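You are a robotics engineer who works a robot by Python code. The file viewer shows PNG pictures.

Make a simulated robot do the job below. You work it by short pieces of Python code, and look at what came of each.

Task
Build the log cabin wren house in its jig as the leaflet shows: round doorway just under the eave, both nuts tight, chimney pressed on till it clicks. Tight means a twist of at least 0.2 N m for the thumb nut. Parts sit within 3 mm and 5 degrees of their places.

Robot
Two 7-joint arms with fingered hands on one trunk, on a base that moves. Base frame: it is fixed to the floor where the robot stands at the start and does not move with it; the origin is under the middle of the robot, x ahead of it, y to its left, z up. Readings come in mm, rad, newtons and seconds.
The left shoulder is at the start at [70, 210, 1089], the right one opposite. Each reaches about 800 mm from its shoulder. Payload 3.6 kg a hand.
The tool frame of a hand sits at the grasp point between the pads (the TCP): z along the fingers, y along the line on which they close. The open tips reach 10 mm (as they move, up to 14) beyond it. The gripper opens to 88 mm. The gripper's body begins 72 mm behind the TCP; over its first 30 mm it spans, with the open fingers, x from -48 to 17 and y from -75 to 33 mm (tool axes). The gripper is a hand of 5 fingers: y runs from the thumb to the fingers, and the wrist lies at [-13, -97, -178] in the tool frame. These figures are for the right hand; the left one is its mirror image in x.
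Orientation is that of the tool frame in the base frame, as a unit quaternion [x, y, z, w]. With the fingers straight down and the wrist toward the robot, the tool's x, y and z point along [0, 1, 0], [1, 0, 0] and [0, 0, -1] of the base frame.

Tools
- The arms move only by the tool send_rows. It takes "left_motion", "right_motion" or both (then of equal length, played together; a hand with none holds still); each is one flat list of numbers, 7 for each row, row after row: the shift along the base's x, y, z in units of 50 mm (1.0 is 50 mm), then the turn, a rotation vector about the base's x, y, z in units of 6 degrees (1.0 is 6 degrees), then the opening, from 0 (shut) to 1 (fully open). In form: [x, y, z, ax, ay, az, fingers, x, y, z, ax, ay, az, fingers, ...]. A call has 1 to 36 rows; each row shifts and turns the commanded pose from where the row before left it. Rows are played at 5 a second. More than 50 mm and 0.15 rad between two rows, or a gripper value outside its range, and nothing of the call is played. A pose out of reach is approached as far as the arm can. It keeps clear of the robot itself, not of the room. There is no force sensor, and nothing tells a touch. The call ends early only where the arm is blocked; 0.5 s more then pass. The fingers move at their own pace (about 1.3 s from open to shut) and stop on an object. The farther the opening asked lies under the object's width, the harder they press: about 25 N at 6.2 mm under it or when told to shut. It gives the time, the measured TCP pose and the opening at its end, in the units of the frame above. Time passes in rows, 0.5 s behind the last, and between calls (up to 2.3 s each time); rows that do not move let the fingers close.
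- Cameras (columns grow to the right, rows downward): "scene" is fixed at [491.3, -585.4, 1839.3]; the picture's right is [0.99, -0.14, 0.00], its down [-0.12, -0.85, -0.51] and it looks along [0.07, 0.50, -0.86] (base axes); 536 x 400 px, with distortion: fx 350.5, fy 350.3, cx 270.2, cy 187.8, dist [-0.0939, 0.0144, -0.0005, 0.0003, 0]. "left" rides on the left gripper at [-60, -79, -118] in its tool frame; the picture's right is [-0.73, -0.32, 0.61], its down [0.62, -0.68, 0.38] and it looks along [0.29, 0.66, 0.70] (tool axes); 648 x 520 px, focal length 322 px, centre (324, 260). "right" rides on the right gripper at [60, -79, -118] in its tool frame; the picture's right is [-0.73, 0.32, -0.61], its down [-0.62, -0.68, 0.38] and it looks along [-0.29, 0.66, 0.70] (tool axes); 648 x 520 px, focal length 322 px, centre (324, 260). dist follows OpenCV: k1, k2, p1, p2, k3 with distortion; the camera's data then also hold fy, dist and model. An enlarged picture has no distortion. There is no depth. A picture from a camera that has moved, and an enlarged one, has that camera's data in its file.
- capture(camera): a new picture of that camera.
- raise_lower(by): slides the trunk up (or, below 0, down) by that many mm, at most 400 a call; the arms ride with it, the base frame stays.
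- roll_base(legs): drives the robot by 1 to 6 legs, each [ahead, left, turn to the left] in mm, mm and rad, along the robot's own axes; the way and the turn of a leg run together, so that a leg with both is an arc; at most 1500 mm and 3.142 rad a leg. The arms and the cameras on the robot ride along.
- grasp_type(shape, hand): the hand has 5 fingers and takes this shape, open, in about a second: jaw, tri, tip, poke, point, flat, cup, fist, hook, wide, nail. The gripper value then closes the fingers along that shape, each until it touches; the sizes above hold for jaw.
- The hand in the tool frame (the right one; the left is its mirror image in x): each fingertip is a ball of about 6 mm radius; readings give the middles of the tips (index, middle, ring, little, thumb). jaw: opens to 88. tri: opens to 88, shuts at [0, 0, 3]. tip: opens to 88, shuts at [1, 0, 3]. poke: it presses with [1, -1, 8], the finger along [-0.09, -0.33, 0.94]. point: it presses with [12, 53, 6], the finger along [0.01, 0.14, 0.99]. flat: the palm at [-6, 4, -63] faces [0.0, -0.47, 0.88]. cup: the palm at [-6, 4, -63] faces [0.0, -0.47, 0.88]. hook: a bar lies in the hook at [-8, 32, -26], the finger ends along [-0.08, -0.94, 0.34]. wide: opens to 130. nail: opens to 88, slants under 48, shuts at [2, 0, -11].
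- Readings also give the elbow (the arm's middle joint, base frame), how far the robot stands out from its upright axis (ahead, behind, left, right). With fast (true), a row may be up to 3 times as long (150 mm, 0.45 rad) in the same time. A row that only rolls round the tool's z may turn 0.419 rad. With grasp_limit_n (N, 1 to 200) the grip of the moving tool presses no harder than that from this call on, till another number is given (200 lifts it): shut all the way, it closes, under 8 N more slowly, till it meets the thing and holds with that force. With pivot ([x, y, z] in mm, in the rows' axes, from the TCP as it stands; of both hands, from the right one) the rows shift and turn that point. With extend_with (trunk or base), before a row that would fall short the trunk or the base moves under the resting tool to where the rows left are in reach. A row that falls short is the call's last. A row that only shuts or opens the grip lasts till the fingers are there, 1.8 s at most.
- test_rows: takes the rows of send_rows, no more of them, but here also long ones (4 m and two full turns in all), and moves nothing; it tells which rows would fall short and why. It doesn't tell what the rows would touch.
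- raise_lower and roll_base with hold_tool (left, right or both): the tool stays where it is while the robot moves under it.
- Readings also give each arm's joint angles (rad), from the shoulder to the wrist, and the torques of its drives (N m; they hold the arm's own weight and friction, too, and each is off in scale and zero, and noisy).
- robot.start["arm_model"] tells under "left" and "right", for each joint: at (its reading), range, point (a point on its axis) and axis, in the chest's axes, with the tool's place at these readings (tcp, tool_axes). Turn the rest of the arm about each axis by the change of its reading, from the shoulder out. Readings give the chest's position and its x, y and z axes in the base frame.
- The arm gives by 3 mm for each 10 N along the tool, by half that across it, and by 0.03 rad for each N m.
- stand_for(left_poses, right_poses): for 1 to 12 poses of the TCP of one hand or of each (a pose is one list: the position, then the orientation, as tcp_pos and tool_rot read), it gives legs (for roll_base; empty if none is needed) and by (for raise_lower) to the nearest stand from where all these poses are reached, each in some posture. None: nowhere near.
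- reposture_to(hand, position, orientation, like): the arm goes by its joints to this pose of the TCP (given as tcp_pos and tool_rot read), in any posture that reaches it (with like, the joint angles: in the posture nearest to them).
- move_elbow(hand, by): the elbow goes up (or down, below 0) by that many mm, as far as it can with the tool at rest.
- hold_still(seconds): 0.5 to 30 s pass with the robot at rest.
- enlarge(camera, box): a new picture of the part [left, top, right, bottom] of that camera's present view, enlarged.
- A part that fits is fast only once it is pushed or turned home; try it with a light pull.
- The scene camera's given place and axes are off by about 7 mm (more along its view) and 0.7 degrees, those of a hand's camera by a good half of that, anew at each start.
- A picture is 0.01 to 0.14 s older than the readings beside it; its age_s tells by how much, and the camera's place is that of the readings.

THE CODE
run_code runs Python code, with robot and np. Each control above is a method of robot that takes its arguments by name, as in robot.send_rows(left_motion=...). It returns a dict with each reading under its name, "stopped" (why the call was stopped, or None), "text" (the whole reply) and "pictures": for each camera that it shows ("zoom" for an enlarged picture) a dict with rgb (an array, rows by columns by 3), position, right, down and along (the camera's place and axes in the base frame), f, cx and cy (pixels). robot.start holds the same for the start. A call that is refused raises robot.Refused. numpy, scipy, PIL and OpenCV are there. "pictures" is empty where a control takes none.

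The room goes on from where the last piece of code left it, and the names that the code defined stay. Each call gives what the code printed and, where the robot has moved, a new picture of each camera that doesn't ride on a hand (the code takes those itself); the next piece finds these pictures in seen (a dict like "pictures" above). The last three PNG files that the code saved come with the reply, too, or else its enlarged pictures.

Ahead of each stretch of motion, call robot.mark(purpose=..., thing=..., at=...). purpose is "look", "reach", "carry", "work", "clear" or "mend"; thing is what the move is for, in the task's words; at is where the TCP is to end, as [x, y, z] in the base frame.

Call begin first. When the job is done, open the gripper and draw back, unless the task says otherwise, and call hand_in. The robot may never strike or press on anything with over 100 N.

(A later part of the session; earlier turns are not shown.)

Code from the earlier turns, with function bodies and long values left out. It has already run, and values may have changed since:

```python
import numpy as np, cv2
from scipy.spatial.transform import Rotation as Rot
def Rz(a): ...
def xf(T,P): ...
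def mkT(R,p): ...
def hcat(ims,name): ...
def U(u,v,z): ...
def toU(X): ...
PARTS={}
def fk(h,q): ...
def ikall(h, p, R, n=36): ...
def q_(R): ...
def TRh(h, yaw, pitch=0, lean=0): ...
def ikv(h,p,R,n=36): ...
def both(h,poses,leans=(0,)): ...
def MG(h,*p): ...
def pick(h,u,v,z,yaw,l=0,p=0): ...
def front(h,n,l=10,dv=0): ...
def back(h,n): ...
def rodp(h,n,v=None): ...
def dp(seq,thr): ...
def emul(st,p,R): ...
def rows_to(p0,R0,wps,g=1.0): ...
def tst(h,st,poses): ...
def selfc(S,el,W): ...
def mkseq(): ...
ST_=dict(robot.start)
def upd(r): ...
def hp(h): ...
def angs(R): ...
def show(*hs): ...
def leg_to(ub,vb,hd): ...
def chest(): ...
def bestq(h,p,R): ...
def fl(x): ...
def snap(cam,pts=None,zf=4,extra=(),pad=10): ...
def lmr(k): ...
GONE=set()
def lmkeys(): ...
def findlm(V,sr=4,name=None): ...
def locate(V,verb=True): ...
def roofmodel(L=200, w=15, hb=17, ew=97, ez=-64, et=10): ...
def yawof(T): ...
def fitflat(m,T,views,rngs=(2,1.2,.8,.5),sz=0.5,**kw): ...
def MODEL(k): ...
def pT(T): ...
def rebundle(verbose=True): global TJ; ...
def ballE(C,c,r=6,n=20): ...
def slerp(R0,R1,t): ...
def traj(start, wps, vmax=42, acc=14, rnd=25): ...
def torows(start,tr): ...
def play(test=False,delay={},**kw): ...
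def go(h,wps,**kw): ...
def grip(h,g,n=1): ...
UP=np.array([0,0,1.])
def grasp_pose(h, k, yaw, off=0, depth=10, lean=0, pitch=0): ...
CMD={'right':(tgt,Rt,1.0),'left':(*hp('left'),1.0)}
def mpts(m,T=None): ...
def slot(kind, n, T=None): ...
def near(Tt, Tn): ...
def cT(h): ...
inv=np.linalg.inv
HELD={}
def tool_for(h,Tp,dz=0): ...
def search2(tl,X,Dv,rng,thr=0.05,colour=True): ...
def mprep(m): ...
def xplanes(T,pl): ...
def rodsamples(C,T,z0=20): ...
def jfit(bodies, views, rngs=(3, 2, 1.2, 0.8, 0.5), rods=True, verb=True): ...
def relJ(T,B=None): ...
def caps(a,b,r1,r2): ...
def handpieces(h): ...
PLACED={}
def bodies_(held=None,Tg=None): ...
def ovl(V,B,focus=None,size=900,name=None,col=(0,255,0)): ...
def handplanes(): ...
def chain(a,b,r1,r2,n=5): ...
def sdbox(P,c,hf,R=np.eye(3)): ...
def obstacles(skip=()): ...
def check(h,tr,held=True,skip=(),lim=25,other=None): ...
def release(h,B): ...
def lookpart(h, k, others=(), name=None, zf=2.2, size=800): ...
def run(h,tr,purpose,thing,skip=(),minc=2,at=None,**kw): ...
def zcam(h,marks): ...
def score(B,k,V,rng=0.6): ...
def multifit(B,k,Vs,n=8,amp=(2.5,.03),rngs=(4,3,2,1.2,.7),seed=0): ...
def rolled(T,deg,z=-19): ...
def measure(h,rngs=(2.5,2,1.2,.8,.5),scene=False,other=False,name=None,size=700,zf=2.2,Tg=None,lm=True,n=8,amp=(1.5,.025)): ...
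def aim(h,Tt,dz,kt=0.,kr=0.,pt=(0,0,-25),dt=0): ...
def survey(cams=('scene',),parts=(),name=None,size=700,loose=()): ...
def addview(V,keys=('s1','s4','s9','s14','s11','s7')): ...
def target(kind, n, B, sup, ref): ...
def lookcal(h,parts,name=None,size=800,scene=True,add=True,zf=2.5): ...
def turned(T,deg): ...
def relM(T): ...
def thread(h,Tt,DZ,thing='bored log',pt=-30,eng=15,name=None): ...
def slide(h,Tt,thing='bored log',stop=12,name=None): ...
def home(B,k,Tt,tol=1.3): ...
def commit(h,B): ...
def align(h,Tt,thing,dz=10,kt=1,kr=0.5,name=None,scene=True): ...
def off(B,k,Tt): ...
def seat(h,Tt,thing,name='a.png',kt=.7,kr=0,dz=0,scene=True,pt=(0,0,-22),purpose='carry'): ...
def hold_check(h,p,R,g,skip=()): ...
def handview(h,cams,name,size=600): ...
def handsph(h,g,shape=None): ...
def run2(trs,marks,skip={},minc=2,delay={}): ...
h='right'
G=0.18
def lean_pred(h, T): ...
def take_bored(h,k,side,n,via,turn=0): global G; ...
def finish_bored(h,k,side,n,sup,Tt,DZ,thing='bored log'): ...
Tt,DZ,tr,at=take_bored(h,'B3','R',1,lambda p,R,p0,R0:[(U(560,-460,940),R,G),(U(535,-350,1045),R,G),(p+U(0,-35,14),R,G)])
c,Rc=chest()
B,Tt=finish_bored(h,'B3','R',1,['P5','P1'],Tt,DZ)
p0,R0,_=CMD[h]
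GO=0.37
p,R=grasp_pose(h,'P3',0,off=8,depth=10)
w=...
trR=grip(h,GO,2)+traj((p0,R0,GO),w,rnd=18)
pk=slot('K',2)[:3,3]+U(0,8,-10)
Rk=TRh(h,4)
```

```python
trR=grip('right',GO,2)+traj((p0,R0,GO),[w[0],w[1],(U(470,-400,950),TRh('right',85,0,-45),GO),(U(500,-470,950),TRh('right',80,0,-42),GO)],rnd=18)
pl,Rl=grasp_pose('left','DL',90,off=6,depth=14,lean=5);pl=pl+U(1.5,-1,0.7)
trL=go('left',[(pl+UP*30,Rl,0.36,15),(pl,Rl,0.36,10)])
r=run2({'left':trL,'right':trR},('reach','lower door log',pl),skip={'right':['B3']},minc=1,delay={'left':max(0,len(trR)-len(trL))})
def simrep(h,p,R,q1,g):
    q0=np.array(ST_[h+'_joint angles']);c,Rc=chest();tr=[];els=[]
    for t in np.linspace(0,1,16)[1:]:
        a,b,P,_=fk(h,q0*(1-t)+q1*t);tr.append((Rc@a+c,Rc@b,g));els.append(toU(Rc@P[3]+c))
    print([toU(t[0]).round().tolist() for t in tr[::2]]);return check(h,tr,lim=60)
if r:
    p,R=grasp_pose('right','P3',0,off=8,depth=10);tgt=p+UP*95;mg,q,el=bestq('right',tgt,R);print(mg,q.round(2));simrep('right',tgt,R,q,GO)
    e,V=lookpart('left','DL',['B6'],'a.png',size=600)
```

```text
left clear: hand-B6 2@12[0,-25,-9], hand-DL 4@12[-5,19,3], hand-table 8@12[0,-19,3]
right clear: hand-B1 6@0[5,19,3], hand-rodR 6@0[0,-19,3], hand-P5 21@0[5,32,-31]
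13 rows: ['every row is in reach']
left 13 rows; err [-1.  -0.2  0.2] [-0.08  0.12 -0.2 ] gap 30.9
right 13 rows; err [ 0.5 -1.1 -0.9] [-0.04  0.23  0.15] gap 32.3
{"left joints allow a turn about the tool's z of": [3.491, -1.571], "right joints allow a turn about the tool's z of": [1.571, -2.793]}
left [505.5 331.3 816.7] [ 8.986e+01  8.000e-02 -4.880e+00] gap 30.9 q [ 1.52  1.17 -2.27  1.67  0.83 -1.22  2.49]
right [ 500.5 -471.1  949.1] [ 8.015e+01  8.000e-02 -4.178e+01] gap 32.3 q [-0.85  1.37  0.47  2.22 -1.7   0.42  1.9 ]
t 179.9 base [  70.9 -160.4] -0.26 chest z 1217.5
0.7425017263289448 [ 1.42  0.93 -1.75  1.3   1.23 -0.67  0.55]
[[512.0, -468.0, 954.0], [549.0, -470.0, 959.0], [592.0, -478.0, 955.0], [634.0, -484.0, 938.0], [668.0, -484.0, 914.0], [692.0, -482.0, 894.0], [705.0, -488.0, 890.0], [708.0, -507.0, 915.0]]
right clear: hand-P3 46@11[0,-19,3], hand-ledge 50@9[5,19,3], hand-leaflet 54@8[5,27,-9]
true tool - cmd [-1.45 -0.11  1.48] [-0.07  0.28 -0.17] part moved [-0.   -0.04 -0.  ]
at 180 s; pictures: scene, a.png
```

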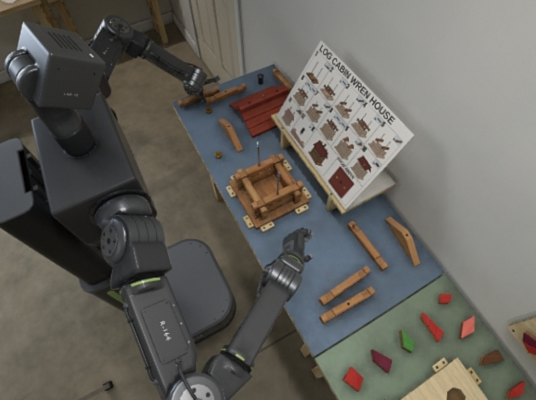

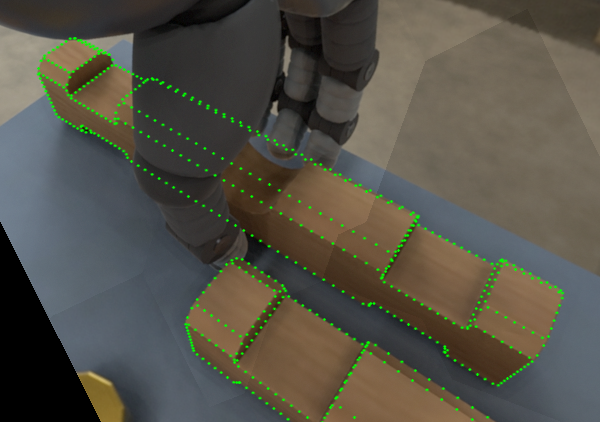

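```python
h='left';p0,R0,_=CMD[h];G=0.18
r=play(left=[(p0-UP*2.3,R0,0.34),(p0-UP*2.3,R0,0.34),(p0-UP*2.3,R0,G)],grasp_limit_n=12);print(ST_['left_fingertips'])
B,Vs=survey(('scene',),[]);TJ=B['base'][1].copy()
Tp=turned(PARTS['DL'],3);Tp[:3,3]-=e*[1,1,1]
HELD[h]=('DL',inv(cT(h))@Tp);GONE.add('DL')
Tt=target('F',2,B,['B2','B3'],turned(PARTS['DL'],-90))
p,R=tool_for(h,Tt,19);p0,R0,_=CMD[h];print(angs(R),ST_['left_fingertips'])
tr=go(h,[(p0+UP*55,R0,G,25),(U(490,240,900),slerp(R0,R,.45),G),(U(460,80,935),slerp(R0,R,.95),G),(U(445,-110,945),R,G),(p+U(-14,15,22),R,G),(p+UP*15,R,G,25),(p,R,G,10)],rnd=18)
r=run(h,tr,'carry','lower door log',at=p-UP*19,minc=0);print(ST_['left_fingertips'])
if r:B,Vs=measure(h,name='a.png',scene=True,amp=(2,.035),n=12,size=600)
```

```text
left 3 rows; err [ 0.2  0.4 -0.1] [-0.08  0.12 -0.2 ] gap 16.1
{"left joints allow a turn about the tool's z of": [3.491, -1.571]}
[[-4.7, 15.1, 3.5], [9.7, 13.8, 3.2], [22.8, 14.0, 1.1], [35.8, 11.6, -9.8], [-0.7, -15.1, 1.3]]
  B2 [-0.46 61.49 75.47] yaw -0.41 tilt -0.01 roll 0.51 n [(349, 0.09)] sd [0.12 0.39 0.57]
  B3 [ -0.65 -60.89  75.53] yaw -0.42 tilt 0.03 roll 0.50 n [(365, 0.13)] sd [0.12 0.33 0.58]
  target [-61.55   0.84  90.51] yaw -90.09 tilt 0.00 roll 0.00
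[-2.99380168e+00  2.03858829e-05 -4.99995483e+00] [[-4.7, 15.1, 3.5], [9.7, 13.8, 3.2], [22.8, 14.0, 1.1], [35.8, 11.6, -9.8], [-0.7, -15.1, 1.3]]
left clear: part-table 3@0, hand-B6 3@0[0,-28,-15], part-B3 4@23, part-B2 4@23, hand-table 8@0[0,-19,3], part-P5 19@23, part-B6 19@0
24 rows: ['every row is in reach']
left 24 rows; err [-0.2 -1.2  1. ] [-0.15  0.08 -0.26] gap 16.4
{"left joints allow a turn about the tool's z of": [5.061, -1.396]}
left [ 470.3 -201.3  913.4] [-3.25  0.07 -5.16] gap 16.4 q [ 1.72  0.14 -2.16  2.12  0.72 -1.26  2.25]
t 188.1 base [  70.9 -160.4] -0.26 chest z 1220.6
[[-4.7, 15.1, 3.5], [10.0, 14.4, 3.1], [23.3, 13.0, -0.1], [36.4, 10.9, -9.4], [0.3, -15.6, 2.7]]
  scores [214, 214, 214, 210, 79, 79, 79, 78, 69, 63, 61, 39]
  base [-0. -0.  0.] yaw -0.00 tilt 0.00 roll -0.00 n [(252, 0.1), (540, 0.17)] sd [0.06 0.06 0.02]
  B2 [-0.26 61.45 75.39] yaw -0.38 tilt 0.01 roll 0.47 n [(106, 0.12), (207, 0.11)] sd [0.07 0.18 0.23]
  B3 [ -0.55 -60.76  75.33] yaw -0.47 tilt 0.02 roll 0.69 n [(276, 0.1), (322, 0.13)] sd [0.07 0.07 0.11]
  DL [-63.85   0.97 111.48] yaw -86.09 tilt -0.52 roll -0.04 n [(301, 0.09), (217, 0.13)] sd [0.07 0.08 0.1 ]
  cam n [(array([ 1.2, -0.8,  0.4]), array([-0.6,  0.2,  0.4]), 9)] score 214
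at 188 s; pictures: scene, a.png
```

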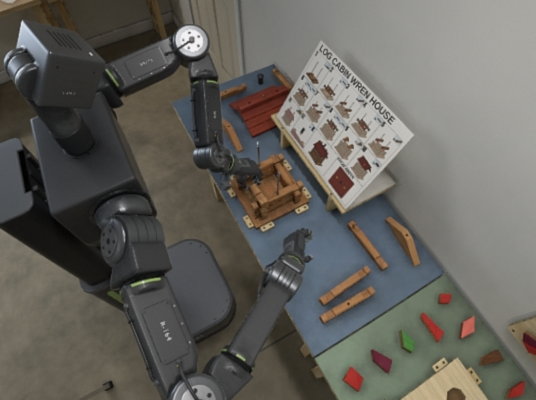

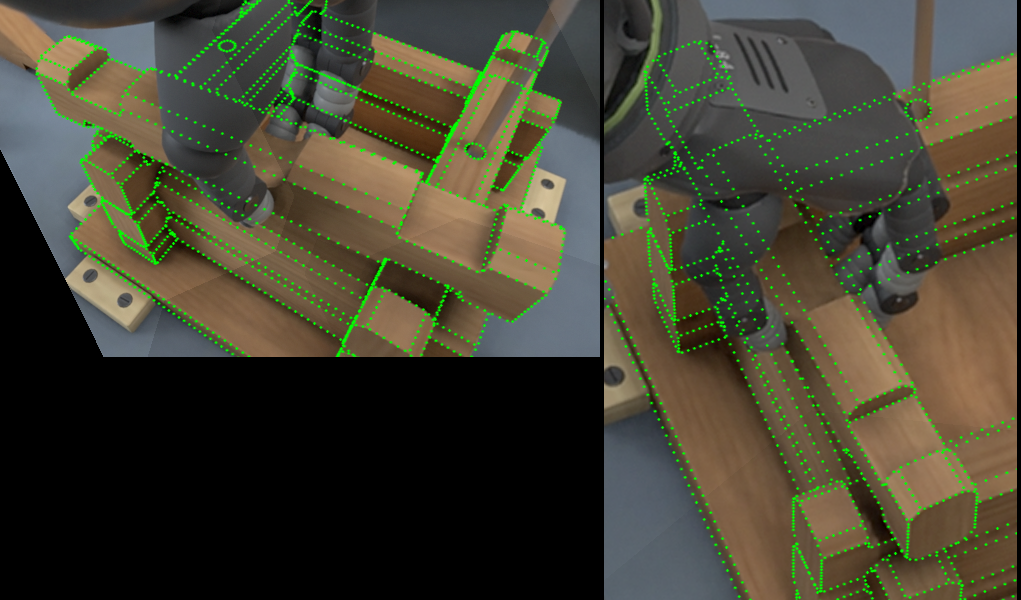

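```python
Tt=target('F',2,B,['B2','B3'],Tt)
B,Vs=align(h,Tt,'lower door log',dz=11,name='a.png');Tt=target('F',2,B,['B2','B3'],Tt)
if off(B,'DL',Tt)<2.6:
    B,Vs=seat(h,Tt,'lower door log');home(B,'DL',Tt);off(B,'DL',Tt)
```

```text
target [-61.43   0.99  90.38] yaw -90.12 tilt 0.00 roll 0.00
left clear: part-B3 0@4, part-B2 1@4, part-P5 11@4, hand-P5 15@4[0,-19,3], hand-B2 22@4[36,19,-11]
5 rows: ['every row is in reach']
left 5 rows; err [-1.  -0.3  1.3] [ 0.08 -0.   -0.07] gap 16.2
{"left joints allow a turn about the tool's z of": [4.712, -1.571]}
left [ 471.5 -200.4  903.5] [-7.1   0.05 -4.4 ] gap 16.2 q [ 1.7   0.15 -2.19  2.11  0.67 -1.22  2.2 ]
t 189.8 base [  70.9 -160.4] -0.26 chest z 1220.6
  scores [229, 229, 229, 229, 229, 84]
  base [-0.  0. -0.] yaw -0.00 tilt 0.00 roll 0.00 n [(282, 0.09), (547, 0.17)] sd [0.06 0.06 0.02]
  B2 [-0.31 61.45 75.36] yaw -0.42 tilt -0.05 roll 0.46 n [(104, 0.13), (204, 0.1)] sd [0.08 0.18 0.23]
  B3 [ -0.65 -60.88  75.49] yaw -0.55 tilt -0.08 roll 0.40 n [(266, 0.13), (325, 0.13)] sd [0.07 0.07 0.1 ]
  DL [-63.01   1.37 101.39] yaw -90.58 tilt -0.67 roll 0.40 n [(314, 0.09), (215, 0.12)] sd [0.07 0.08 0.1 ]
  cam n [(array([-0.8,  0.6,  0.1]), array([-0.6, -0.3,  1.9]), 8)] score 229
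  target [-61.48   0.98  90.35] yaw -90.15 tilt 0.00 roll 0.00
  notch offsets [[-0.22, -1.85], [-0.21, -0.93]]
  seat move [  1.4  -0.2 -11.1]
left clear: part-B2 -7@3, part-B3 -7@3, part-P5 -0@3, hand-P5 4@3[0,-19,3], part-B5 15@3, part-B1 15@3, hand-B2 16@3[36,19,-11]
4 rows: ['every row is in reach']
left 4 rows; err [-1.7 -0.2 -0.1] [ 0.08 -0.1  -0.01] gap 17.6
{"left joints allow a turn about the tool's z of": [4.538, -1.571]}
left [ 472.2 -200.4  891. ] [-6.62  0.   -3.92] gap 17.6 q [ 1.67  0.13 -2.2   2.08  0.66 -1.23  2.21]
t 191.2 base [  70.9 -160.4] -0.26 chest z 1220.6
  scores [207, 207, 207, 207, 109, 67]
  base [ 0. -0.  0.] yaw 0.00 tilt 0.00 roll -0.00 n [(285, 0.09), (540, 0.17)] sd [0.06 0.06 0.02]
  B2 [-0.38 61.52 75.3 ] yaw -0.29 tilt -0.14 roll 0.44 n [(102, 0.13), (206, 0.09)] sd [0.08 0.18 0.22]
  B3 [ -0.52 -60.82  75.41] yaw -0.55 tilt -0.04 roll 0.43 n [(269, 0.09), (322, 0.12)] sd [0.08 0.07 0.1 ]
  DL [-61.71   0.94  90.31] yaw -89.80 tilt -0.04 roll 0.93 n [(285, 0.09), (194, 0.13)] sd [0.07 0.08 0.1 ]
  cam n [(array([ 0.8,  0.1, -0.1]), array([-0.9,  0.5,  1. ]), 7)] score 205
  home [-0.1  -0.23 -0.04] [ 0.36 -0.04  0.93]
  notch offsets [[-0.08, 0.51], [-0.08, -0.26]]
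at 191 s; pictures: scene, a.png
```

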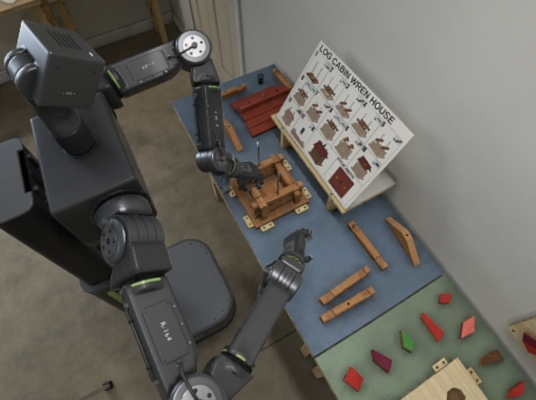

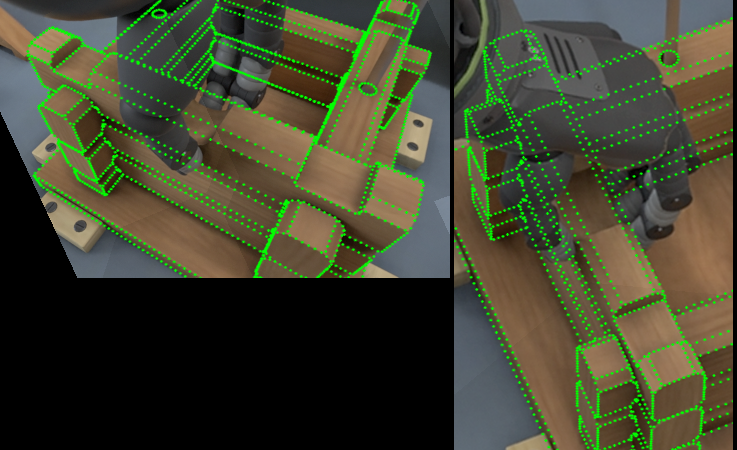

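```python
commit(h,B);p0,R0,_=CMD[h];GO=0.37
p,R=grasp_pose(h,'B6',-90,off=2.8,depth=13,lean=-45);hold_check(h,p,R,GO);print([bestq(h,x,R)[0].round(2) for x in(p,p+UP*60)],bestq(h,p,R)[1].round(2))
tr=grip(h,GO,2)+traj((p0,R0,GO),[(p0+UP*42,R0,GO,22),(U(450,-110,945),TRh(h,-12,0,4),GO),(U(490,80,935),TRh(h,-45,0,-18),GO),(U(570,270,900),TRh(h,-85,0,-42),GO),(p+UP*55,R,GO,25)],rnd=20)
r=run(h,tr,'clear','lower door log',skip=['DL'])
if r:
    h='right';B,Vs=survey(('scene',),['P3','B6']);TJ=B['base'][1].copy()
    p,R=grasp_pose(h,'P3',0,off=8,depth=10);tgt=p+UP*95;mg,q,el=bestq(h,tgt,R)
    if simrep(h,tgt,R,q,GO)>30:
        robot.mark(purpose="reach",thing="plain log",at=fl(p))
        r=upd(robot.reposture_to(hand=h,position=fl(tgt),orientation=q_(R),like=fl(q)));CMD[h]=(tgt,R,GO);show()
        e,V=lookpart(h,'P3',['GR'],'a.png',size=600)
```

```text
left clear: hand-B6 4@0[0,-19,3], hand-table 7@0[-5,19,3], hand-roof 16@0[9,32,-7]
[np.float64(0.4), np.float64(0.5)] [ 0.33  0.95 -0.41  1.    2.12 -1.   -2.6 ]
left clear: hand-P5 4@0[0,-19,3], hand-B2 17@0[36,19,-11], hand-rodL 19@5[23,38,-32]
21 rows: ['every row is in reach']
left 21 rows; err [-1.1  0.9  0.6] [-0.21 -0.06  0.16] gap 32.4
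{"left joints allow a turn about the tool's z of": [3.316, -6.283]}
left [598.7 293.1 872.6] [-89.76  -0.21  45.06] gap 32.4 q [ 1.02  1.29 -1.58  1.21  2.88 -0.76 -2.8 ]
t 197.6 base [  70.9 -160.4] -0.26 chest z 1218.3
  B3 [ -0.37 -60.76  75.48] yaw -0.56 tilt 0.09 roll 0.59 n [(321, 0.12)] sd [0.12 0.33 0.58]
  DL [-61.03   1.07  90.35] yaw -89.94 tilt 0.14 roll 0.03 n [(368, 0.13)] sd [0.11 0.38 0.61]
   P3 moved [ 0.2  0.3 -0. ] score [264]
   B6 moved [ 0.1 -0.4  0. ] score [292]
[[512.0, -467.0, 953.0], [549.0, -469.0, 958.0], [592.0, -477.0, 954.0], [634.0, -484.0, 938.0], [668.0, -484.0, 913.0], [692.0, -483.0, 893.0], [704.0, -489.0, 890.0], [709.0, -507.0, 915.0]]
right clear: hand-P3 46@11[0,-19,3], hand-ledge 50@9[5,19,3], hand-leaflet 54@8[5,27,-9]
left [598.9 293.4 872.7] [-89.76  -0.21  45.06] gap 32.4 q [ 1.01  1.29 -1.56  1.21  2.87 -0.76 -2.81]
right [ 708.6 -507.4  914.8] [ 1.68  0.25 -0.03] gap 32.3 q [ 1.35  0.94 -1.63  1.31  1.18 -0.72  0.54]
t 201.4 base [  70.9 -160.4] -0.26 chest z 1219.3
true tool - cmd [-0.27 -0.13 -0.3 ] [-0.02  0.4  -0.05] part moved [-0.01 -0.12  0.  ]
at 201 s; pictures: scene, a.png
```

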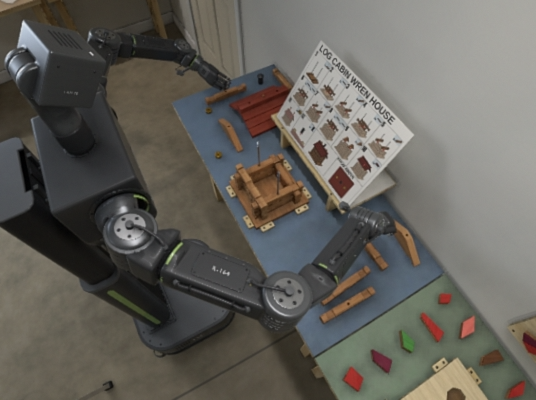

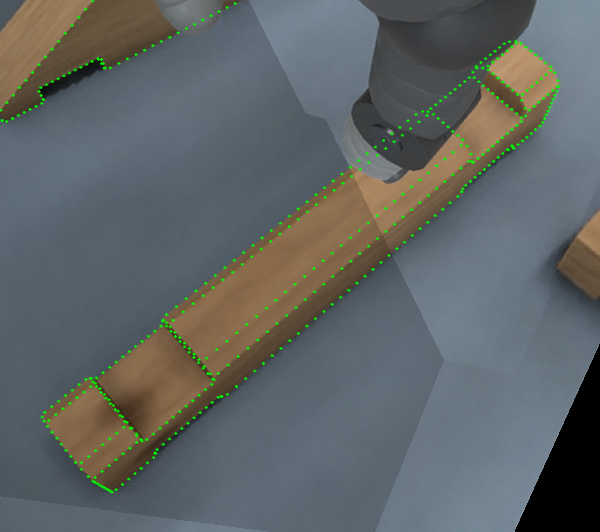

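```python
p,R=grasp_pose(h,'P3',0,off=8,depth=10)
r=run(h,go(h,[(p+UP*30,R,0.36,25),(p,R,0.36,12)]),'reach','plain log')
def flat_pred(h,T):
    y=CMD[h][1][:,1];T=turned(T,-4 if h=='right' else 4);T[:3,3]-=y*1.0;return T
G=0.18;r=play(right=grip(h,G),grasp_limit_n=12);print(ST_['right_fingertips'])
HELD[h]=('P3',inv(cT(h))@flat_pred(h,PARTS['P3']));GONE.add('P3')
Tt=target('K',2,B,['B2','B3'],PARTS['P3']);p,R=tool_for(h,Tt,0);p0,R0,_=CMD[h];print(angs(R),toU(p))
tr=go(h,[(p0+U(0,-3,45),R0,G,25),(U(625,-515,925),R,G),(U(596,-400,1052),R,G),(U(595,-330,1058),R,G),(p+UP*160,R,G),(p+UP*90,R,G,25),(p+UP*45,R,G,22),(p+UP*21,R,G,10)],rnd=16)
r=run(h,tr,'carry','plain log',at=p);print(ST_['right_fingertips'])
if r:B,Vs=measure(h,name='a.png',amp=(2,.035),n=12,size=600)
```

```text
right clear: hand-P3 3@5[0,-19,3], hand-table 11@6[0,-19,3]
7 rows: ['every row is in reach']
right 7 rows; err [1.5 0.9 0. ] [-0.04  0.25  0.01] gap 32.3
{"right joints allow a turn about the tool's z of": [1.571, 0.0]}
right [ 710.2 -506.1  819.7] [ 1.68  0.25 -0.03] gap 32.3 q [ 1.19  0.82 -1.68  1.1   1.16 -0.51  0.53]
t 203.2 base [  70.9 -160.4] -0.26 chest z 1219.1
right 1 rows; err [ 1.6  1.  -0.1] [-0.04  0.25  0.01] gap 18.2
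{"right joints allow a turn about the tool's z of": [1.571, 0.0]}
[[4.2, 16.3, 2.4], [-9.4, 14.9, 3.2], [-23.4, 13.3, 1.2], [-35.9, 11.9, -9.1], [0.6, -13.9, 1.8]]
  target [6.060e+01 7.000e-02 9.039e+01] yaw -89.99 tilt 0.00 roll 0.00
[ 4.12425005e+00  1.87304062e-04 -1.94825149e-04] [ 594.47545444 -186.61358077  897.34848568]
right clear: part-table 4@0, part-B2 6@22, part-B3 6@22, part-ledge 13@3, hand-table 13@0[0,-19,3], hand-rodR 15@22[-13,-54,-121], part-leaflet 20@3, part-P1 21@22, hand-rodL 24@22[66,-90,-132]
23 rows: ['every row is in reach']
right 23 rows; err [0.7 0.6 1.5] [ 0.28  0.2  -0.06] gap 16.9
{"right joints allow a turn about the tool's z of": [1.571, -0.873]}
right [ 595.2 -186.   919.8] [4.07 0.18 0.29] gap 16.9 q [ 1.62  0.4  -2.02  1.83  0.78 -1.11  1.69]
t 210.7 base [  70.9 -160.4] -0.26 chest z 1222.4
[[6.8, 15.3, 2.9], [-8.5, 14.7, 3.1], [-23.6, 14.4, 0.1], [-36.1, 11.5, -9.8], [0.6, -15.0, 3.2]]
  scores [150, 150, 150, 150, 150, 150, 150, 150, 68, 66, 54, 45]
  base [ 0. -0.  0.] yaw -0.00 tilt 0.00 roll 0.00 n [(63, 0.09)] sd [0.18 0.13 0.02]
  B3 [ -0.34 -60.35  75.38] yaw -0.58 tilt 0.10 roll 0.50 n [(80, 0.08)] sd [0.25 0.2  0.25]
  DL [-60.92   1.19  90.34] yaw -89.96 tilt 0.14 roll 0.03 n [] sd [0.5 0.5 0.3]
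  P3 [ 60.84  -0.73 111.41] yaw 90.11 tilt -0.48 roll 0.40 n [(212, 0.08)] sd [0.17 0.15 0.18]
  cam n [(array([-1. ,  0.3,  0.1]), array([-0.2, -0.4, -0.9]), 2)] score 151
at 211 s; pictures: scene, a.png
```

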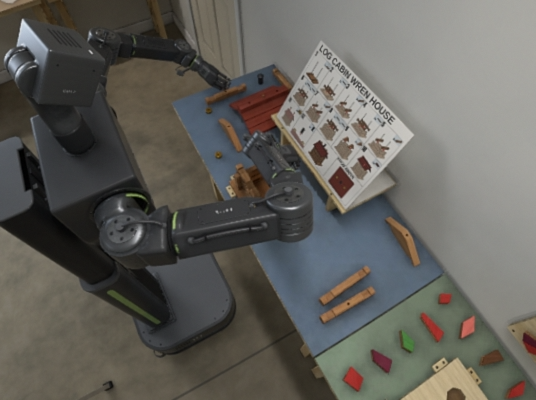

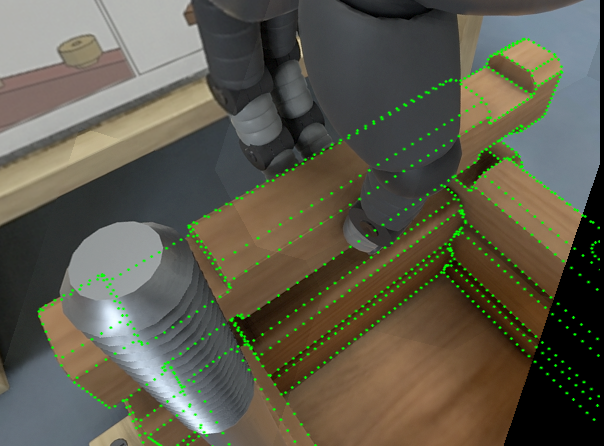

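```python
Tt=target('K',2,B,['B2','B3'],Tt)
B,Vs=align(h,Tt,'plain log',dz=10.5,name='a.png',scene=False,kr=0);Tt=target('K',2,B,['B2','B3'],Tt)
if off(B,'P3',Tt)<2.6:
    B,Vs=seat(h,Tt,'plain log',scene=False);home(B,'P3',Tt);off(B,'P3',Tt)
```

```text
target [60.58  0.17 90.34] yaw -90.02 tilt 0.00 roll 0.00
right clear: part-B3 0@2, part-B2 1@2, part-P1 11@2, hand-rodR 13@2[-13,-54,-121], hand-rodL 17@2[66,-90,-132], hand-P1 21@2[0,-19,3], hand-ledge 21@2[-9,39,-21]
3 rows: ['every row is in reach']
right 3 rows; err [0.3 0.2 1. ] [-0.09  0.    0.1 ] gap 16.6
{"right joints allow a turn about the tool's z of": [1.571, -0.873]}
right [ 594.8 -185.5  908.7] [ 4.07  0.04 -0.57] gap 16.6 q [ 1.59  0.38 -2.03  1.81  0.76 -1.11  1.7 ]
t 212.0 base [  70.9 -160.4] -0.26 chest z 1222.4
  scores [165, 164, 164, 164, 74, 70]
  base [0. 0. 0.] yaw -0.00 tilt 0.00 roll -0.00 n [(75, 0.08)] sd [0.18 0.13 0.02]
  B3 [ -0.26 -60.39  75.34] yaw -0.64 tilt 0.08 roll 0.47 n [(73, 0.06)] sd [0.25 0.2  0.24]
  DL [-60.91   1.12  90.35] yaw -89.94 tilt 0.14 roll 0.03 n [] sd [0.5 0.5 0.3]
  P3 [ 60.92   0.22 100.6 ] yaw 89.65 tilt 0.89 roll 0.23 n [(231, 0.1)] sd [0.17 0.17 0.2 ]
  cam n [(array([-0. ,  0.3,  0.8]), array([ 0.6, -1.5,  0.6]), 2)] score 164
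  target [60.59  0.15 90.33] yaw -89.98 tilt 0.00 roll 0.00
  notch offsets [[-0.33, -0.51], [-0.32, 0.27]]
  seat move [ -0.2   0.2 -10.2]
right clear: part-B2 -7@4, part-B3 -7@4, part-P1 -0@4, hand-rodR 11@4[-13,-54,-121], hand-P1 11@4[0,-19,3], hand-rodL 13@4[66,-90,-132], part-B5 15@4, part-B1 15@4, hand-ledge 16@4[-9,42,-28], hand-B3 24@4[-36,19,-11]
5 rows: ['every row is in reach']
right 5 rows; err [0.1 0.2 3.2] [-0.49 -0.11 -0.17] gap 16.0
{"right joints allow a turn about the tool's z of": [1.571, -0.873]}
right [ 594.5 -185.3  900.7] [ 4.16 -0.09 -0.35] gap 16.0 q [ 1.57  0.38 -2.04  1.8   0.73 -1.1   1.7 ]
t 213.6 base [  70.9 -160.4] -0.26 chest z 1220.5
  scores [153, 79, 79, 78, 50, 44]
  base [-0. -0.  0.] yaw -0.00 tilt 0.00 roll -0.00 n [(72, 0.07)] sd [0.18 0.13 0.02]
  B3 [ -0.36 -60.34  75.34] yaw -0.65 tilt 0.07 roll 0.42 n [(69, 0.1)] sd [0.26 0.21 0.23]
  DL [-60.86   1.15  90.34] yaw -89.94 tilt 0.14 roll 0.03 n [] sd [0.5 0.5 0.3]
  P3 [61.48  0.71 94.13] yaw 89.30 tilt 2.67 roll 1.55 n [(215, 0.09)] sd [0.17 0.18 0.2 ]
  cam n [(array([ 0.1, -0.6,  0.7]), array([ 1.5, -2.4,  0.9]), 2)] score 151
  NOT HOME [ 0.48 -0.72  3.79] [-0.71  2.67  1.55]
  notch offsets [[-0.61, -0.87], [-0.46, 0.64]]
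at 214 s; pictures: scene, a.png
```

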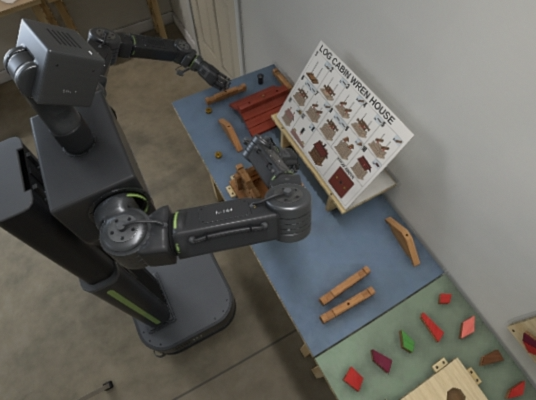

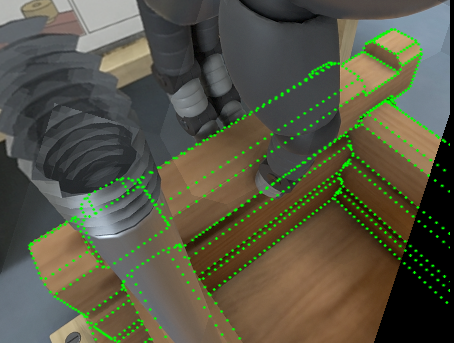

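```python
p0,R0,_=CMD[h];piv=xf(B['P3'][1],[61,0,-22]);Dr=Rz(np.radians(0.7))
p1=piv+Dr@(p0-piv)+U(-0.1,0.3,0);R1=Dr@R0
tr=[(p0+UP*3,R0,G),(p1+UP*3.3,R1,G),(p1+UP*3.3,R1,G),(p1+UP*1.5,R1,G),(p1,R1,G)]
r=run(h,tr,'mend','plain log')
B,Vs=measure(h,name='a.png',Tg=Tt@mkT(Rot.from_rotvec([0,.02,0]).as_matrix(),[0,0,1.5]),n=12,size=450);home(B,'P3',Tt);off(B,'P3',Tt)
```

```text
right clear: part-B2 -6@4, part-B3 -1@4, part-P1 -0@4, hand-rodR 10@4[-13,-54,-121], hand-P1 11@4[0,-19,3], hand-rodL 13@4[66,-90,-132], part-B5 16@4, hand-ledge 16@4[-9,42,-28], part-B1 21@4, hand-B3 24@4[-36,19,-11]
5 rows: ['every row is in reach']
right 5 rows; err [0.4 0.1 0.9] [-0.12  0.16 -0.05] gap 17.8
{"right joints allow a turn about the tool's z of": [1.571, -0.873]}
right [ 595.2 -185.1  898.4] [4.99 0.16 0.04] gap 17.8 q [ 1.57  0.39 -2.03  1.79  0.73 -1.08  1.69]
t 215.3 base [  70.9 -160.4] -0.26 chest z 1222.4
  scores [146, 145, 145, 145, 145, 145, 145, 145, 145, 84, 70, 65]
  base [0. 0. 0.] yaw 0.00 tilt 0.00 roll 0.00 n [(68, 0.08)] sd [0.19 0.13 0.02]
  B3 [ -0.24 -60.21  75.36] yaw -0.55 tilt 0.08 roll 0.42 n [(69, 0.07)] sd [0.26 0.2  0.24]
  DL [-60.8    1.16  90.34] yaw -89.96 tilt 0.14 roll 0.03 n [] sd [0.5 0.5 0.3]
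  P3 [61.73  0.55 91.72] yaw 90.03 tilt -0.19 roll 0.64 n [(209, 0.1)] sd [0.17 0.15 0.18]
  cam n [(array([-0.1,  0.1,  1.1]), array([-0.2, -1.5,  0.3]), 2)] score 144
  NOT HOME [ 0.36 -0.91  1.39] [ 0.04 -0.19  0.64]
  notch offsets [[0.44, -0.62], [0.44, -0.7]]
at 215 s; pictures: scene, a.png
```

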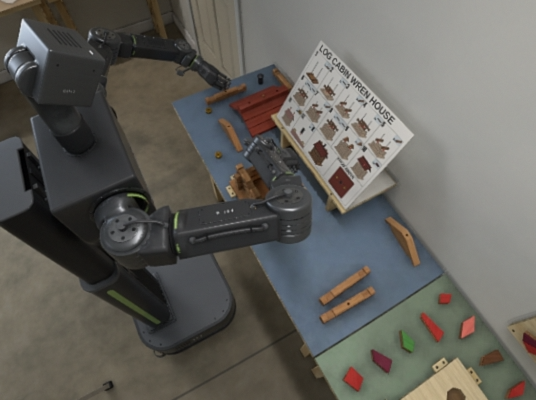

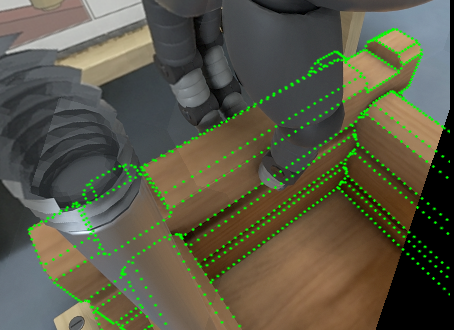

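```python
B['P3'][1][2,3]-=1.3;commit(h,B)
p0,R0,_=CMD[h];GO=0.36
p,R=grasp_pose(h,'B4',90,off=2.8,depth=13,lean=-45)
for g_,s_ in((.36,0),(.33,-1.5),(.32,-2)):hold_check(h,p+U(0,s_,0),R,g_)
print(bestq(h,p,R))
p1=p0-UP*1.3
trR=[(p1,R0,G),(p1,R0,GO),(p1,R0,GO)]+traj((p1,R0,GO),[(p0+UP*35,R0,GO,20),(p0+UP*70,R0,GO,30),(U(594,-186,1052),R0,GO),(U(570,-340,1052),TRh(h,30,0,-14),GO),(U(545,-520,980),TRh(h,70,0,-34),GO),(p+UP*75,R,0.33,35),(p+UP*35,R,0.33,15)])
pl,Rl=grasp_pose('left','B6',-90,off=2.8,depth=13,lean=-45)
e,V=lookpart('left','B6',['roof'],'a.png',size=500);pl=pl-e*0.7
trL=go('left',[(pl+UP*28,Rl,0.36,14),(pl,Rl,0.36,10)])
r=run2({'left':trL,'right':trR},('reach','bored log',pl),skip={'right':['P3']},minc=1,delay={'left':len(trR)-len(trL)})
```

```text
right clear: hand-DU -4@0[-9,32,-7], hand-B4 3@0[0,-19,3], hand-table 7@0[5,19,3]
right clear: hand-DU -3@0[-9,35,-14], hand-B4 2@0[-9,19,3], hand-table 7@0[5,19,3]
right clear: hand-DU -2@0[-9,35,-14], hand-B4 1@0[5,19,3], hand-table 7@0[5,19,3]
(np.float64(0.3864220374610632), array([ 0.03512261,  0.99741501, -0.14418903,  1.1321457 ,  2.12477805,
       -1.01636259, -2.61554796]), array([ 102.87210599, -465.68963242, -168.34514551]))
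true tool - cmd [-0.78  2.2  -0.3 ] [-0.18  0.    0.11] part moved [-0.22  0.25  0.01]
left clear: hand-B6 2@24[0,-19,3], hand-table 7@25[-5,19,3], hand-roof 15@25[9,32,-7]
right clear: hand-P1 9@0[0,-19,3], hand-rodR 10@0[-13,-54,-121], hand-B4 13@25[5,19,3], hand-rodL 13@0[66,-90,-132], hand-ledge 14@1[-9,42,-28], hand-DU 17@25[5,19,3], hand-B3 23@0[-36,19,-11]
26 rows: ['every row is in reach']
left 26 rows; err [-0.6 -0.7  1.6] [-0.06 -0.09  0.1 ] gap 31.9
right 26 rows; err [ 1.4 -0.6  1.5] [ 0.28  0.05 -0.19] gap 27.8
{"left joints allow a turn about the tool's z of": [3.84, -6.109], "right joints allow a turn about the tool's z of": [0.0, -3.491]}
left [599.8 289.6 818.8] [-8.982e+01 -6.000e-02  4.508e+01] gap 31.9 q [ 0.72  1.15 -1.27  1.03  2.8  -0.8  -2.87]
right [ 548.2 -636.4  853.3] [ 88.82  -0.28 -44.95] gap 27.8 q [ 0.56  1.38 -1.16  1.27  2.88 -0.77 -2.89]
t 223.0 base [  70.9 -160.4] -0.26 chest z 1219.5
at 223 s; pictures: scene, a.png
```

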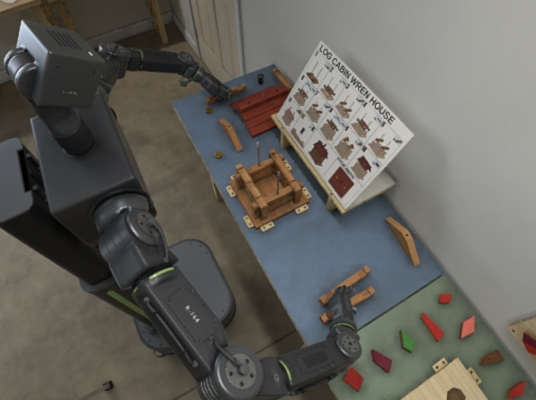

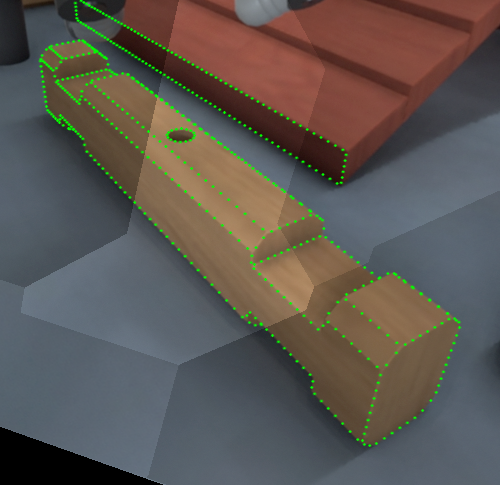

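```python
h='left';B,Vs=survey(('scene',),['B4','DU']);TJ=B['base'][1].copy()
e,V=lookpart('left','B6',['roof'],'a.png',size=500);print(toU(CMD[h][0]+e-PARTS['B6'][:3,3]))
p0,R0,_=CMD[h];Rr_=TRh(h,-92,0,-48.5);pz=lambda z:U(531,-134,z)
play(test=True,left=go(h,[(p0+UP*40,R0,.2),(U(560,240,920),Rr_,.2),(U(535,40,1040),Rr_,.2),(pz(1054),Rr_,.2),(pz(908),Rr_,.2)]))
```

```text
DL [-60.91   1.02  90.34] yaw -90.13 tilt 0.19 roll 0.05 n [(372, 0.13)] sd [0.11 0.38 0.61]
  P3 [60.51  0.34 90.14] yaw 89.79 tilt -0.13 roll -0.15 n [(379, 0.1)] sd [0.14 0.39 0.59]
   B4 moved [ 0.2  0.3 -0. ] score [120]
   DU moved [ 0.1  0.3 -0. ] score [174]
true tool - cmd [-0.9  -1.01  1.86] [ 0.36 -0.18  0.02] part moved [ 0.09  0.01 -0.07]
[ -3.15398506  -2.55445182 -10.92745216]
19 rows: ['every row is in reach']
at 223 s; pictures: scene, a.png
```

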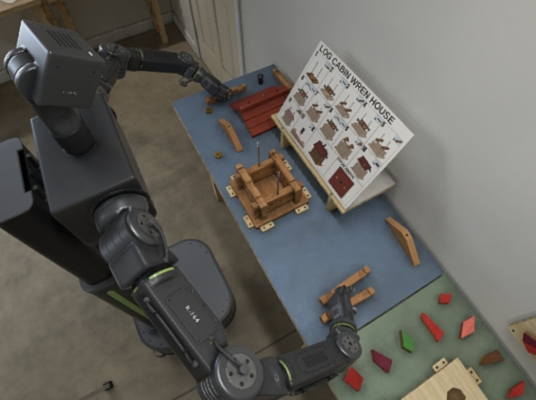

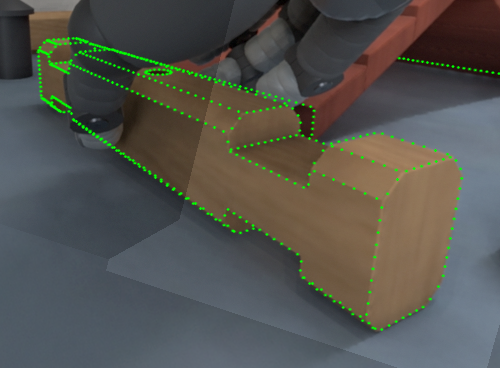

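```python
p1=p0+U(0,1.5,-1.8);r=play(left=[(p1,R0,0.33)])
Tt,DZ,tr,at=take_bored(h,'B6','L',2,lambda p,R,p0,R0:[(U(575,270,915),R,G),(U(535,40,1040),R,G),(p+U(0,35,14),R,G)])
r=run(h,tr,'carry','bored log',at=at)
if r:B,Vs=measure(h,name='a.png',scene=True,amp=(2,.04),n=12,size=500)
```

```text
left 1 rows; err [-0.2  0.1  1.3] [-0.06 -0.09  0.1 ] gap 28.6
{"left joints allow a turn about the tool's z of": [3.84, -6.109]}
left 1 rows; err [-0.2 -0.1  1.5] [-0.06 -0.09  0.1 ] gap 17.1
{"left joints allow a turn about the tool's z of": [3.84, -6.109]}
[[-5.7, 14.3, 2.6], [9.0, 14.0, 2.7], [23.2, 9.5, -1.2], [34.4, 10.2, -9.8], [-1.0, -14.7, 2.1]]
[-91.88865564   0.12222095  48.49779886]
left clear: part-table -1@0, hand-table 8@0[-5,19,3], part-rodL 13@17, hand-rodL 15@17[0,-19,3], hand-roof 19@0[9,32,-7]
18 rows: ['every row is in reach']
left 18 rows; err [-0.5  0.   1.4] [ 0.25  0.08 -0.27] gap 16.6
{"left joints allow a turn about the tool's z of": [2.967, -1.745]}
left [ 530.6 -134.8 1039.6] [-92.16   0.37  48.41] gap 16.6 q [ 0.82  0.7  -0.97  2.35  0.66 -1.11 -0.5 ]
t 230.2 base [  70.9 -160.4] -0.26 chest z 1219.6
no landmarks
  scores [161, 161, 161, 160, 156, 100, 79, 55, 45, 43, 39, 33]
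  base [0. 0. 0.] yaw 0.00 tilt 0.00 roll -0.00 n [(243, 0.2), (557, 0.2)] sd [0.1  0.1  0.02]
  DL [-60.83   1.23  90.06] yaw -90.07 tilt 0.12 roll 0.09 n [(261, 0.08), (373, 0.14)] sd [0.1  0.11 0.09]
  P3 [60.63  0.51 89.91] yaw 89.79 tilt -0.15 roll -0.19 n [(244, 0.11), (365, 0.14)] sd [0.1  0.11 0.09]
  B6 [ -0.24  60.15 234.92] yaw -2.14 tilt -3.24 roll 0.52 n [(226, 0.08), (252, 0.15)] sd [0.1  0.12 0.1 ]
  cam n [(array([-0.5, -1.2,  0.6]), array([-0.6, -1. , -0.2]), 0)] score 151
at 230 s; pictures: scene, a.png
```

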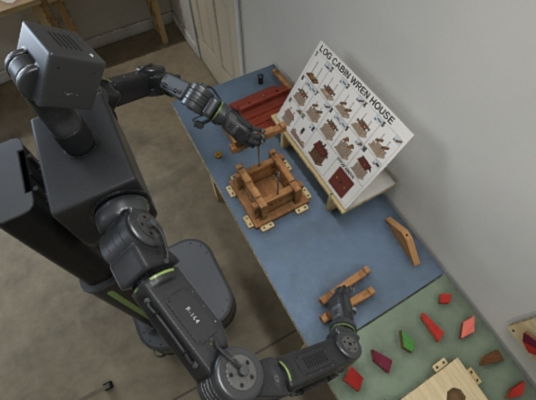

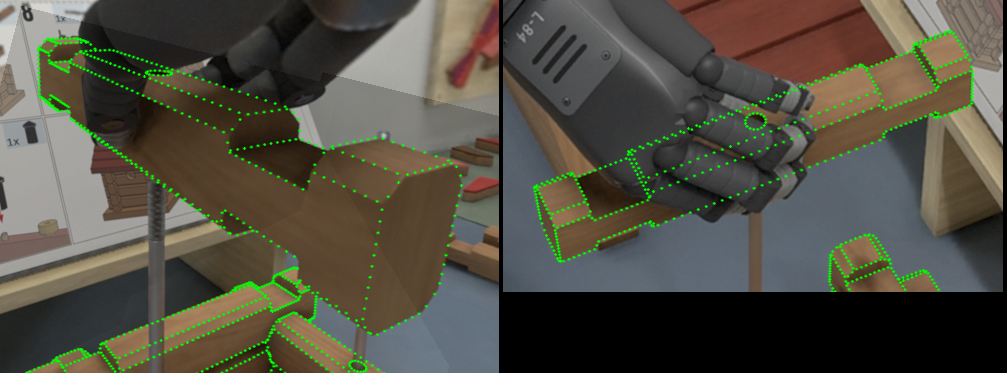

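```python
B,Tt=finish_bored(h,'B6','L',2,['DL','P3'],Tt,DZ)
```

```text
left clear: hand-rodL 6@7[0,-19,3], part-rodL 11@0
8 rows: ['every row is in reach']
left 8 rows; err [-0.7  0.2 -0.3] [ 0.22 -0.04 -0.42] gap 17.7
{"left joints allow a turn about the tool's z of": [3.142, -1.745]}
left [ 529.7 -134.  1017.1] [-90.18  -0.17  45.8 ] gap 17.7 q [ 0.78  0.69 -0.99  2.33  0.62 -1.11 -0.47]
t 232.4 base [  70.9 -160.4] -0.26 chest z 1219.6
  scores [177, 177, 177, 177, 63]
  base [ 0.  0. -0.] yaw 0.00 tilt 0.00 roll -0.00 n [(256, 0.16), (548, 0.2)] sd [0.09 0.09 0.02]
  DL [-60.79   1.24  90.08] yaw -90.11 tilt 0.06 roll 0.10 n [(297, 0.08), (366, 0.14)] sd [0.09 0.1  0.09]
  P3 [60.59  0.5  89.99] yaw 89.82 tilt -0.18 roll -0.20 n [(278, 0.11), (366, 0.14)] sd [0.1  0.1  0.09]
  B6 [-1.2000e-01  6.0780e+01  2.1391e+02] yaw 1.41 tilt 1.50 roll 1.11 n [(240, 0.08), (245, 0.18)] sd [0.1  0.11 0.09]
  cam n [(array([-0.4, -1.1, -0.3]), array([-1.5, -0.9,  1.7]), 1)] score 165
  height error -0.1
  target [3.0000e-02 6.1930e+01 1.0516e+02] yaw -0.31 tilt 0.00 roll 0.00
left clear: part-rodL 0@2, part-P3 0@7, part-DL 1@7, hand-rodL 6@0[0,-19,3], part-B2 12@7, hand-B2 18@7[-5,19,3]
8 rows: ['every row is in reach']
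left 8 rows; err [-0.4 -0.1  0.2] [-0.05 -0.07 -0.02] gap 17.4
{"left joints allow a turn about the tool's z of": [3.142, -1.396]}
left [ 530.6 -133.4  920.8] [-91.54  -1.51  47.36] gap 17.4 q [ 0.56  0.72 -1.06  2.18  0.42 -0.8  -0.54]
t 234.7 base [  70.9 -160.4] -0.26 chest z 1219.6
no landmarks
  scores [212, 212, 212, 117, 93]
  base [ 0. -0.  0.] yaw -0.00 tilt 0.00 roll -0.00 n [(334, 0.11), (537, 0.19)] sd [0.1  0.1  0.02]
  DL [-60.73   1.07  90.12] yaw -90.23 tilt -0.04 roll -0.02 n [(206, 0.08), (290, 0.15)] sd [0.1  0.11 0.08]
  P3 [60.57  0.48 90.02] yaw 89.76 tilt -0.13 roll -0.13 n [(126, 0.14), (298, 0.11)] sd [0.11 0.11 0.09]
  B6 [ -0.27  61.93 117.41] yaw -0.71 tilt -1.30 roll 0.13 n [(301, 0.08), (260, 0.11)] sd [0.1  0.11 0.08]
  cam n [(array([-0.4, -0.6,  0.5]), array([-0.2, -1.9,  1.5]), 0)] score 211
  target [9.0000e-02 6.1890e+01 1.0512e+02] yaw -0.22 tilt 0.00 roll 0.00
  notch offsets [[0.03, -0.29], [0.07, 0.67]]
  seat move [  0.   -0.2 -12.3]
left clear: part-DL -8@4, part-P3 -6@4, part-B2 -1@4, part-rodL -0@0, hand-B2 6@4[-5,19,3], hand-rodL 7@1[0,-19,3], part-P5 14@4, part-P1 15@4, hand-DL 22@4[-5,32,-31]
5 rows: ['every row is in reach']
left 5 rows; err [-0.3 -0.6  2. ] [ 0.34 -0.21  0.03] gap 16.8
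{"left joints allow a turn about the tool's z of": [3.142, -1.222]}
left [ 530.8 -134.1  910.3] [-91.03  -1.13  46.84] gap 16.8 q [ 0.55  0.71 -1.07  2.15  0.39 -0.8  -0.54]
t 236.2 base [  70.9 -160.4] -0.26 chest z 1219.3
  scores [93, 93, 91, 91, 79, 75]
  base [ 0.  0. -0.] yaw 0.00 tilt 0.00 roll 0.00 n [(351, 0.11), (537, 0.18)] sd [0.08 0.09 0.02]
  DL [-60.71   1.02  90.1 ] yaw -90.22 tilt 0.00 roll 0.01 n [(192, 0.08), (296, 0.14)] sd [0.09 0.1  0.08]
  P3 [60.43  0.45 89.96] yaw 89.79 tilt -0.14 roll -0.28 n [(110, 0.1), (297, 0.1)] sd [0.1  0.1  0.09]
  B6 [ -0.21  61.14 105.82] yaw -0.23 tilt -0.04 roll 3.09 n [(169, 0.16), (182, 0.39)] sd [0.11 0.12 0.09]
  cam n [(array([ 0.1, -1. , -0.4]), array([-0. , -0.6,  0.6]), 1)] score 84
  home [-0.38 -0.71  0.7 ] [ 0.03 -0.04  3.09]
at 236 s; pictures: scene, a.png
```

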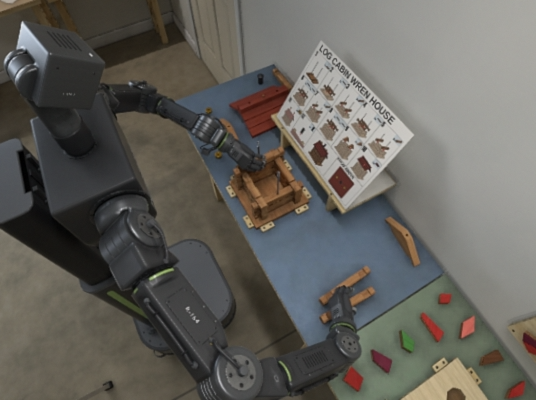

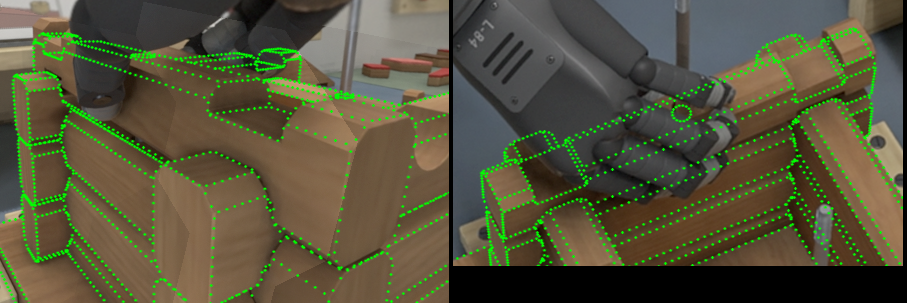

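```python
def refit_seat(h,B,Vs,Tt,name='a.png'):
    k=HELD[h][0];best=None
    for t,z in((0,0),(-3.3,3.5),(3.3,3.5),(0,7)):
        Bi={j:[b[0],b[1].copy(),b[2]] for j,b in B.items()};Bi[k][1]=Tt@mkT(Rot.from_rotvec([0,np.radians(t),0]).as_matrix(),[0,0,z])
        multifit(Bi,k,Vs,n=3,amp=(.6,.008),rngs=(2,1.5,1,.6));s=score(Bi,k,Vs[0])
        if best is None or s>best[0]:best=(s,Bi)
    B=best[1];jfit(B,Vs,rngs=(1.2,.8,.5),verb=[k]+list(PLACED)[-3:]);print('  score',round(score(B,k,Vs[0])));HELD[h]=(k,inv(cT(h))@B[k][1])
    hcat([ovl(V,B,k,500) for V in Vs],name);return B
B=refit_seat(h,B,Vs,Tt);Tt=target('L',2,B,['DL','P3'],Tt);home(B,'B6',Tt);off(B,'B6',Tt)
```

```text
scores [29, 28, 26]
  scores [45, 44, 42]
  scores [52, 50, 42]
  scores [44, 41, 39]
  B3 [ -0.43 -60.33  75.06] yaw -0.32 tilt 0.01 roll 0.38 n [(225, 0.12), (263, 0.12)] sd [0.1  0.11 0.08]
  DL [-60.74   1.29  89.98] yaw -90.15 tilt 0.10 roll 0.08 n [(208, 0.08), (308, 0.14)] sd [0.1  0.12 0.12]
  P3 [60.63  0.51 89.9 ] yaw 89.78 tilt -0.23 roll -0.29 n [(201, 0.12), (294, 0.12)] sd [0.11 0.11 0.1 ]
  B6 [  1.14  61.94 109.31] yaw -0.65 tilt 0.92 roll -2.77 n [(97, 0.07), (108, 0.35)] sd [0.15 0.12 0.14]
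  score 46
  target [  0.13  61.95 105.12] yaw -0.33 tilt 0.00 roll 0.00
  NOT HOME [0.96 0.01 4.2 ] [-0.29  0.92 -2.77]
  notch offsets [[0.59, -1.36], [0.61, -0.74]]
at 236 s; pictures: a.png
```

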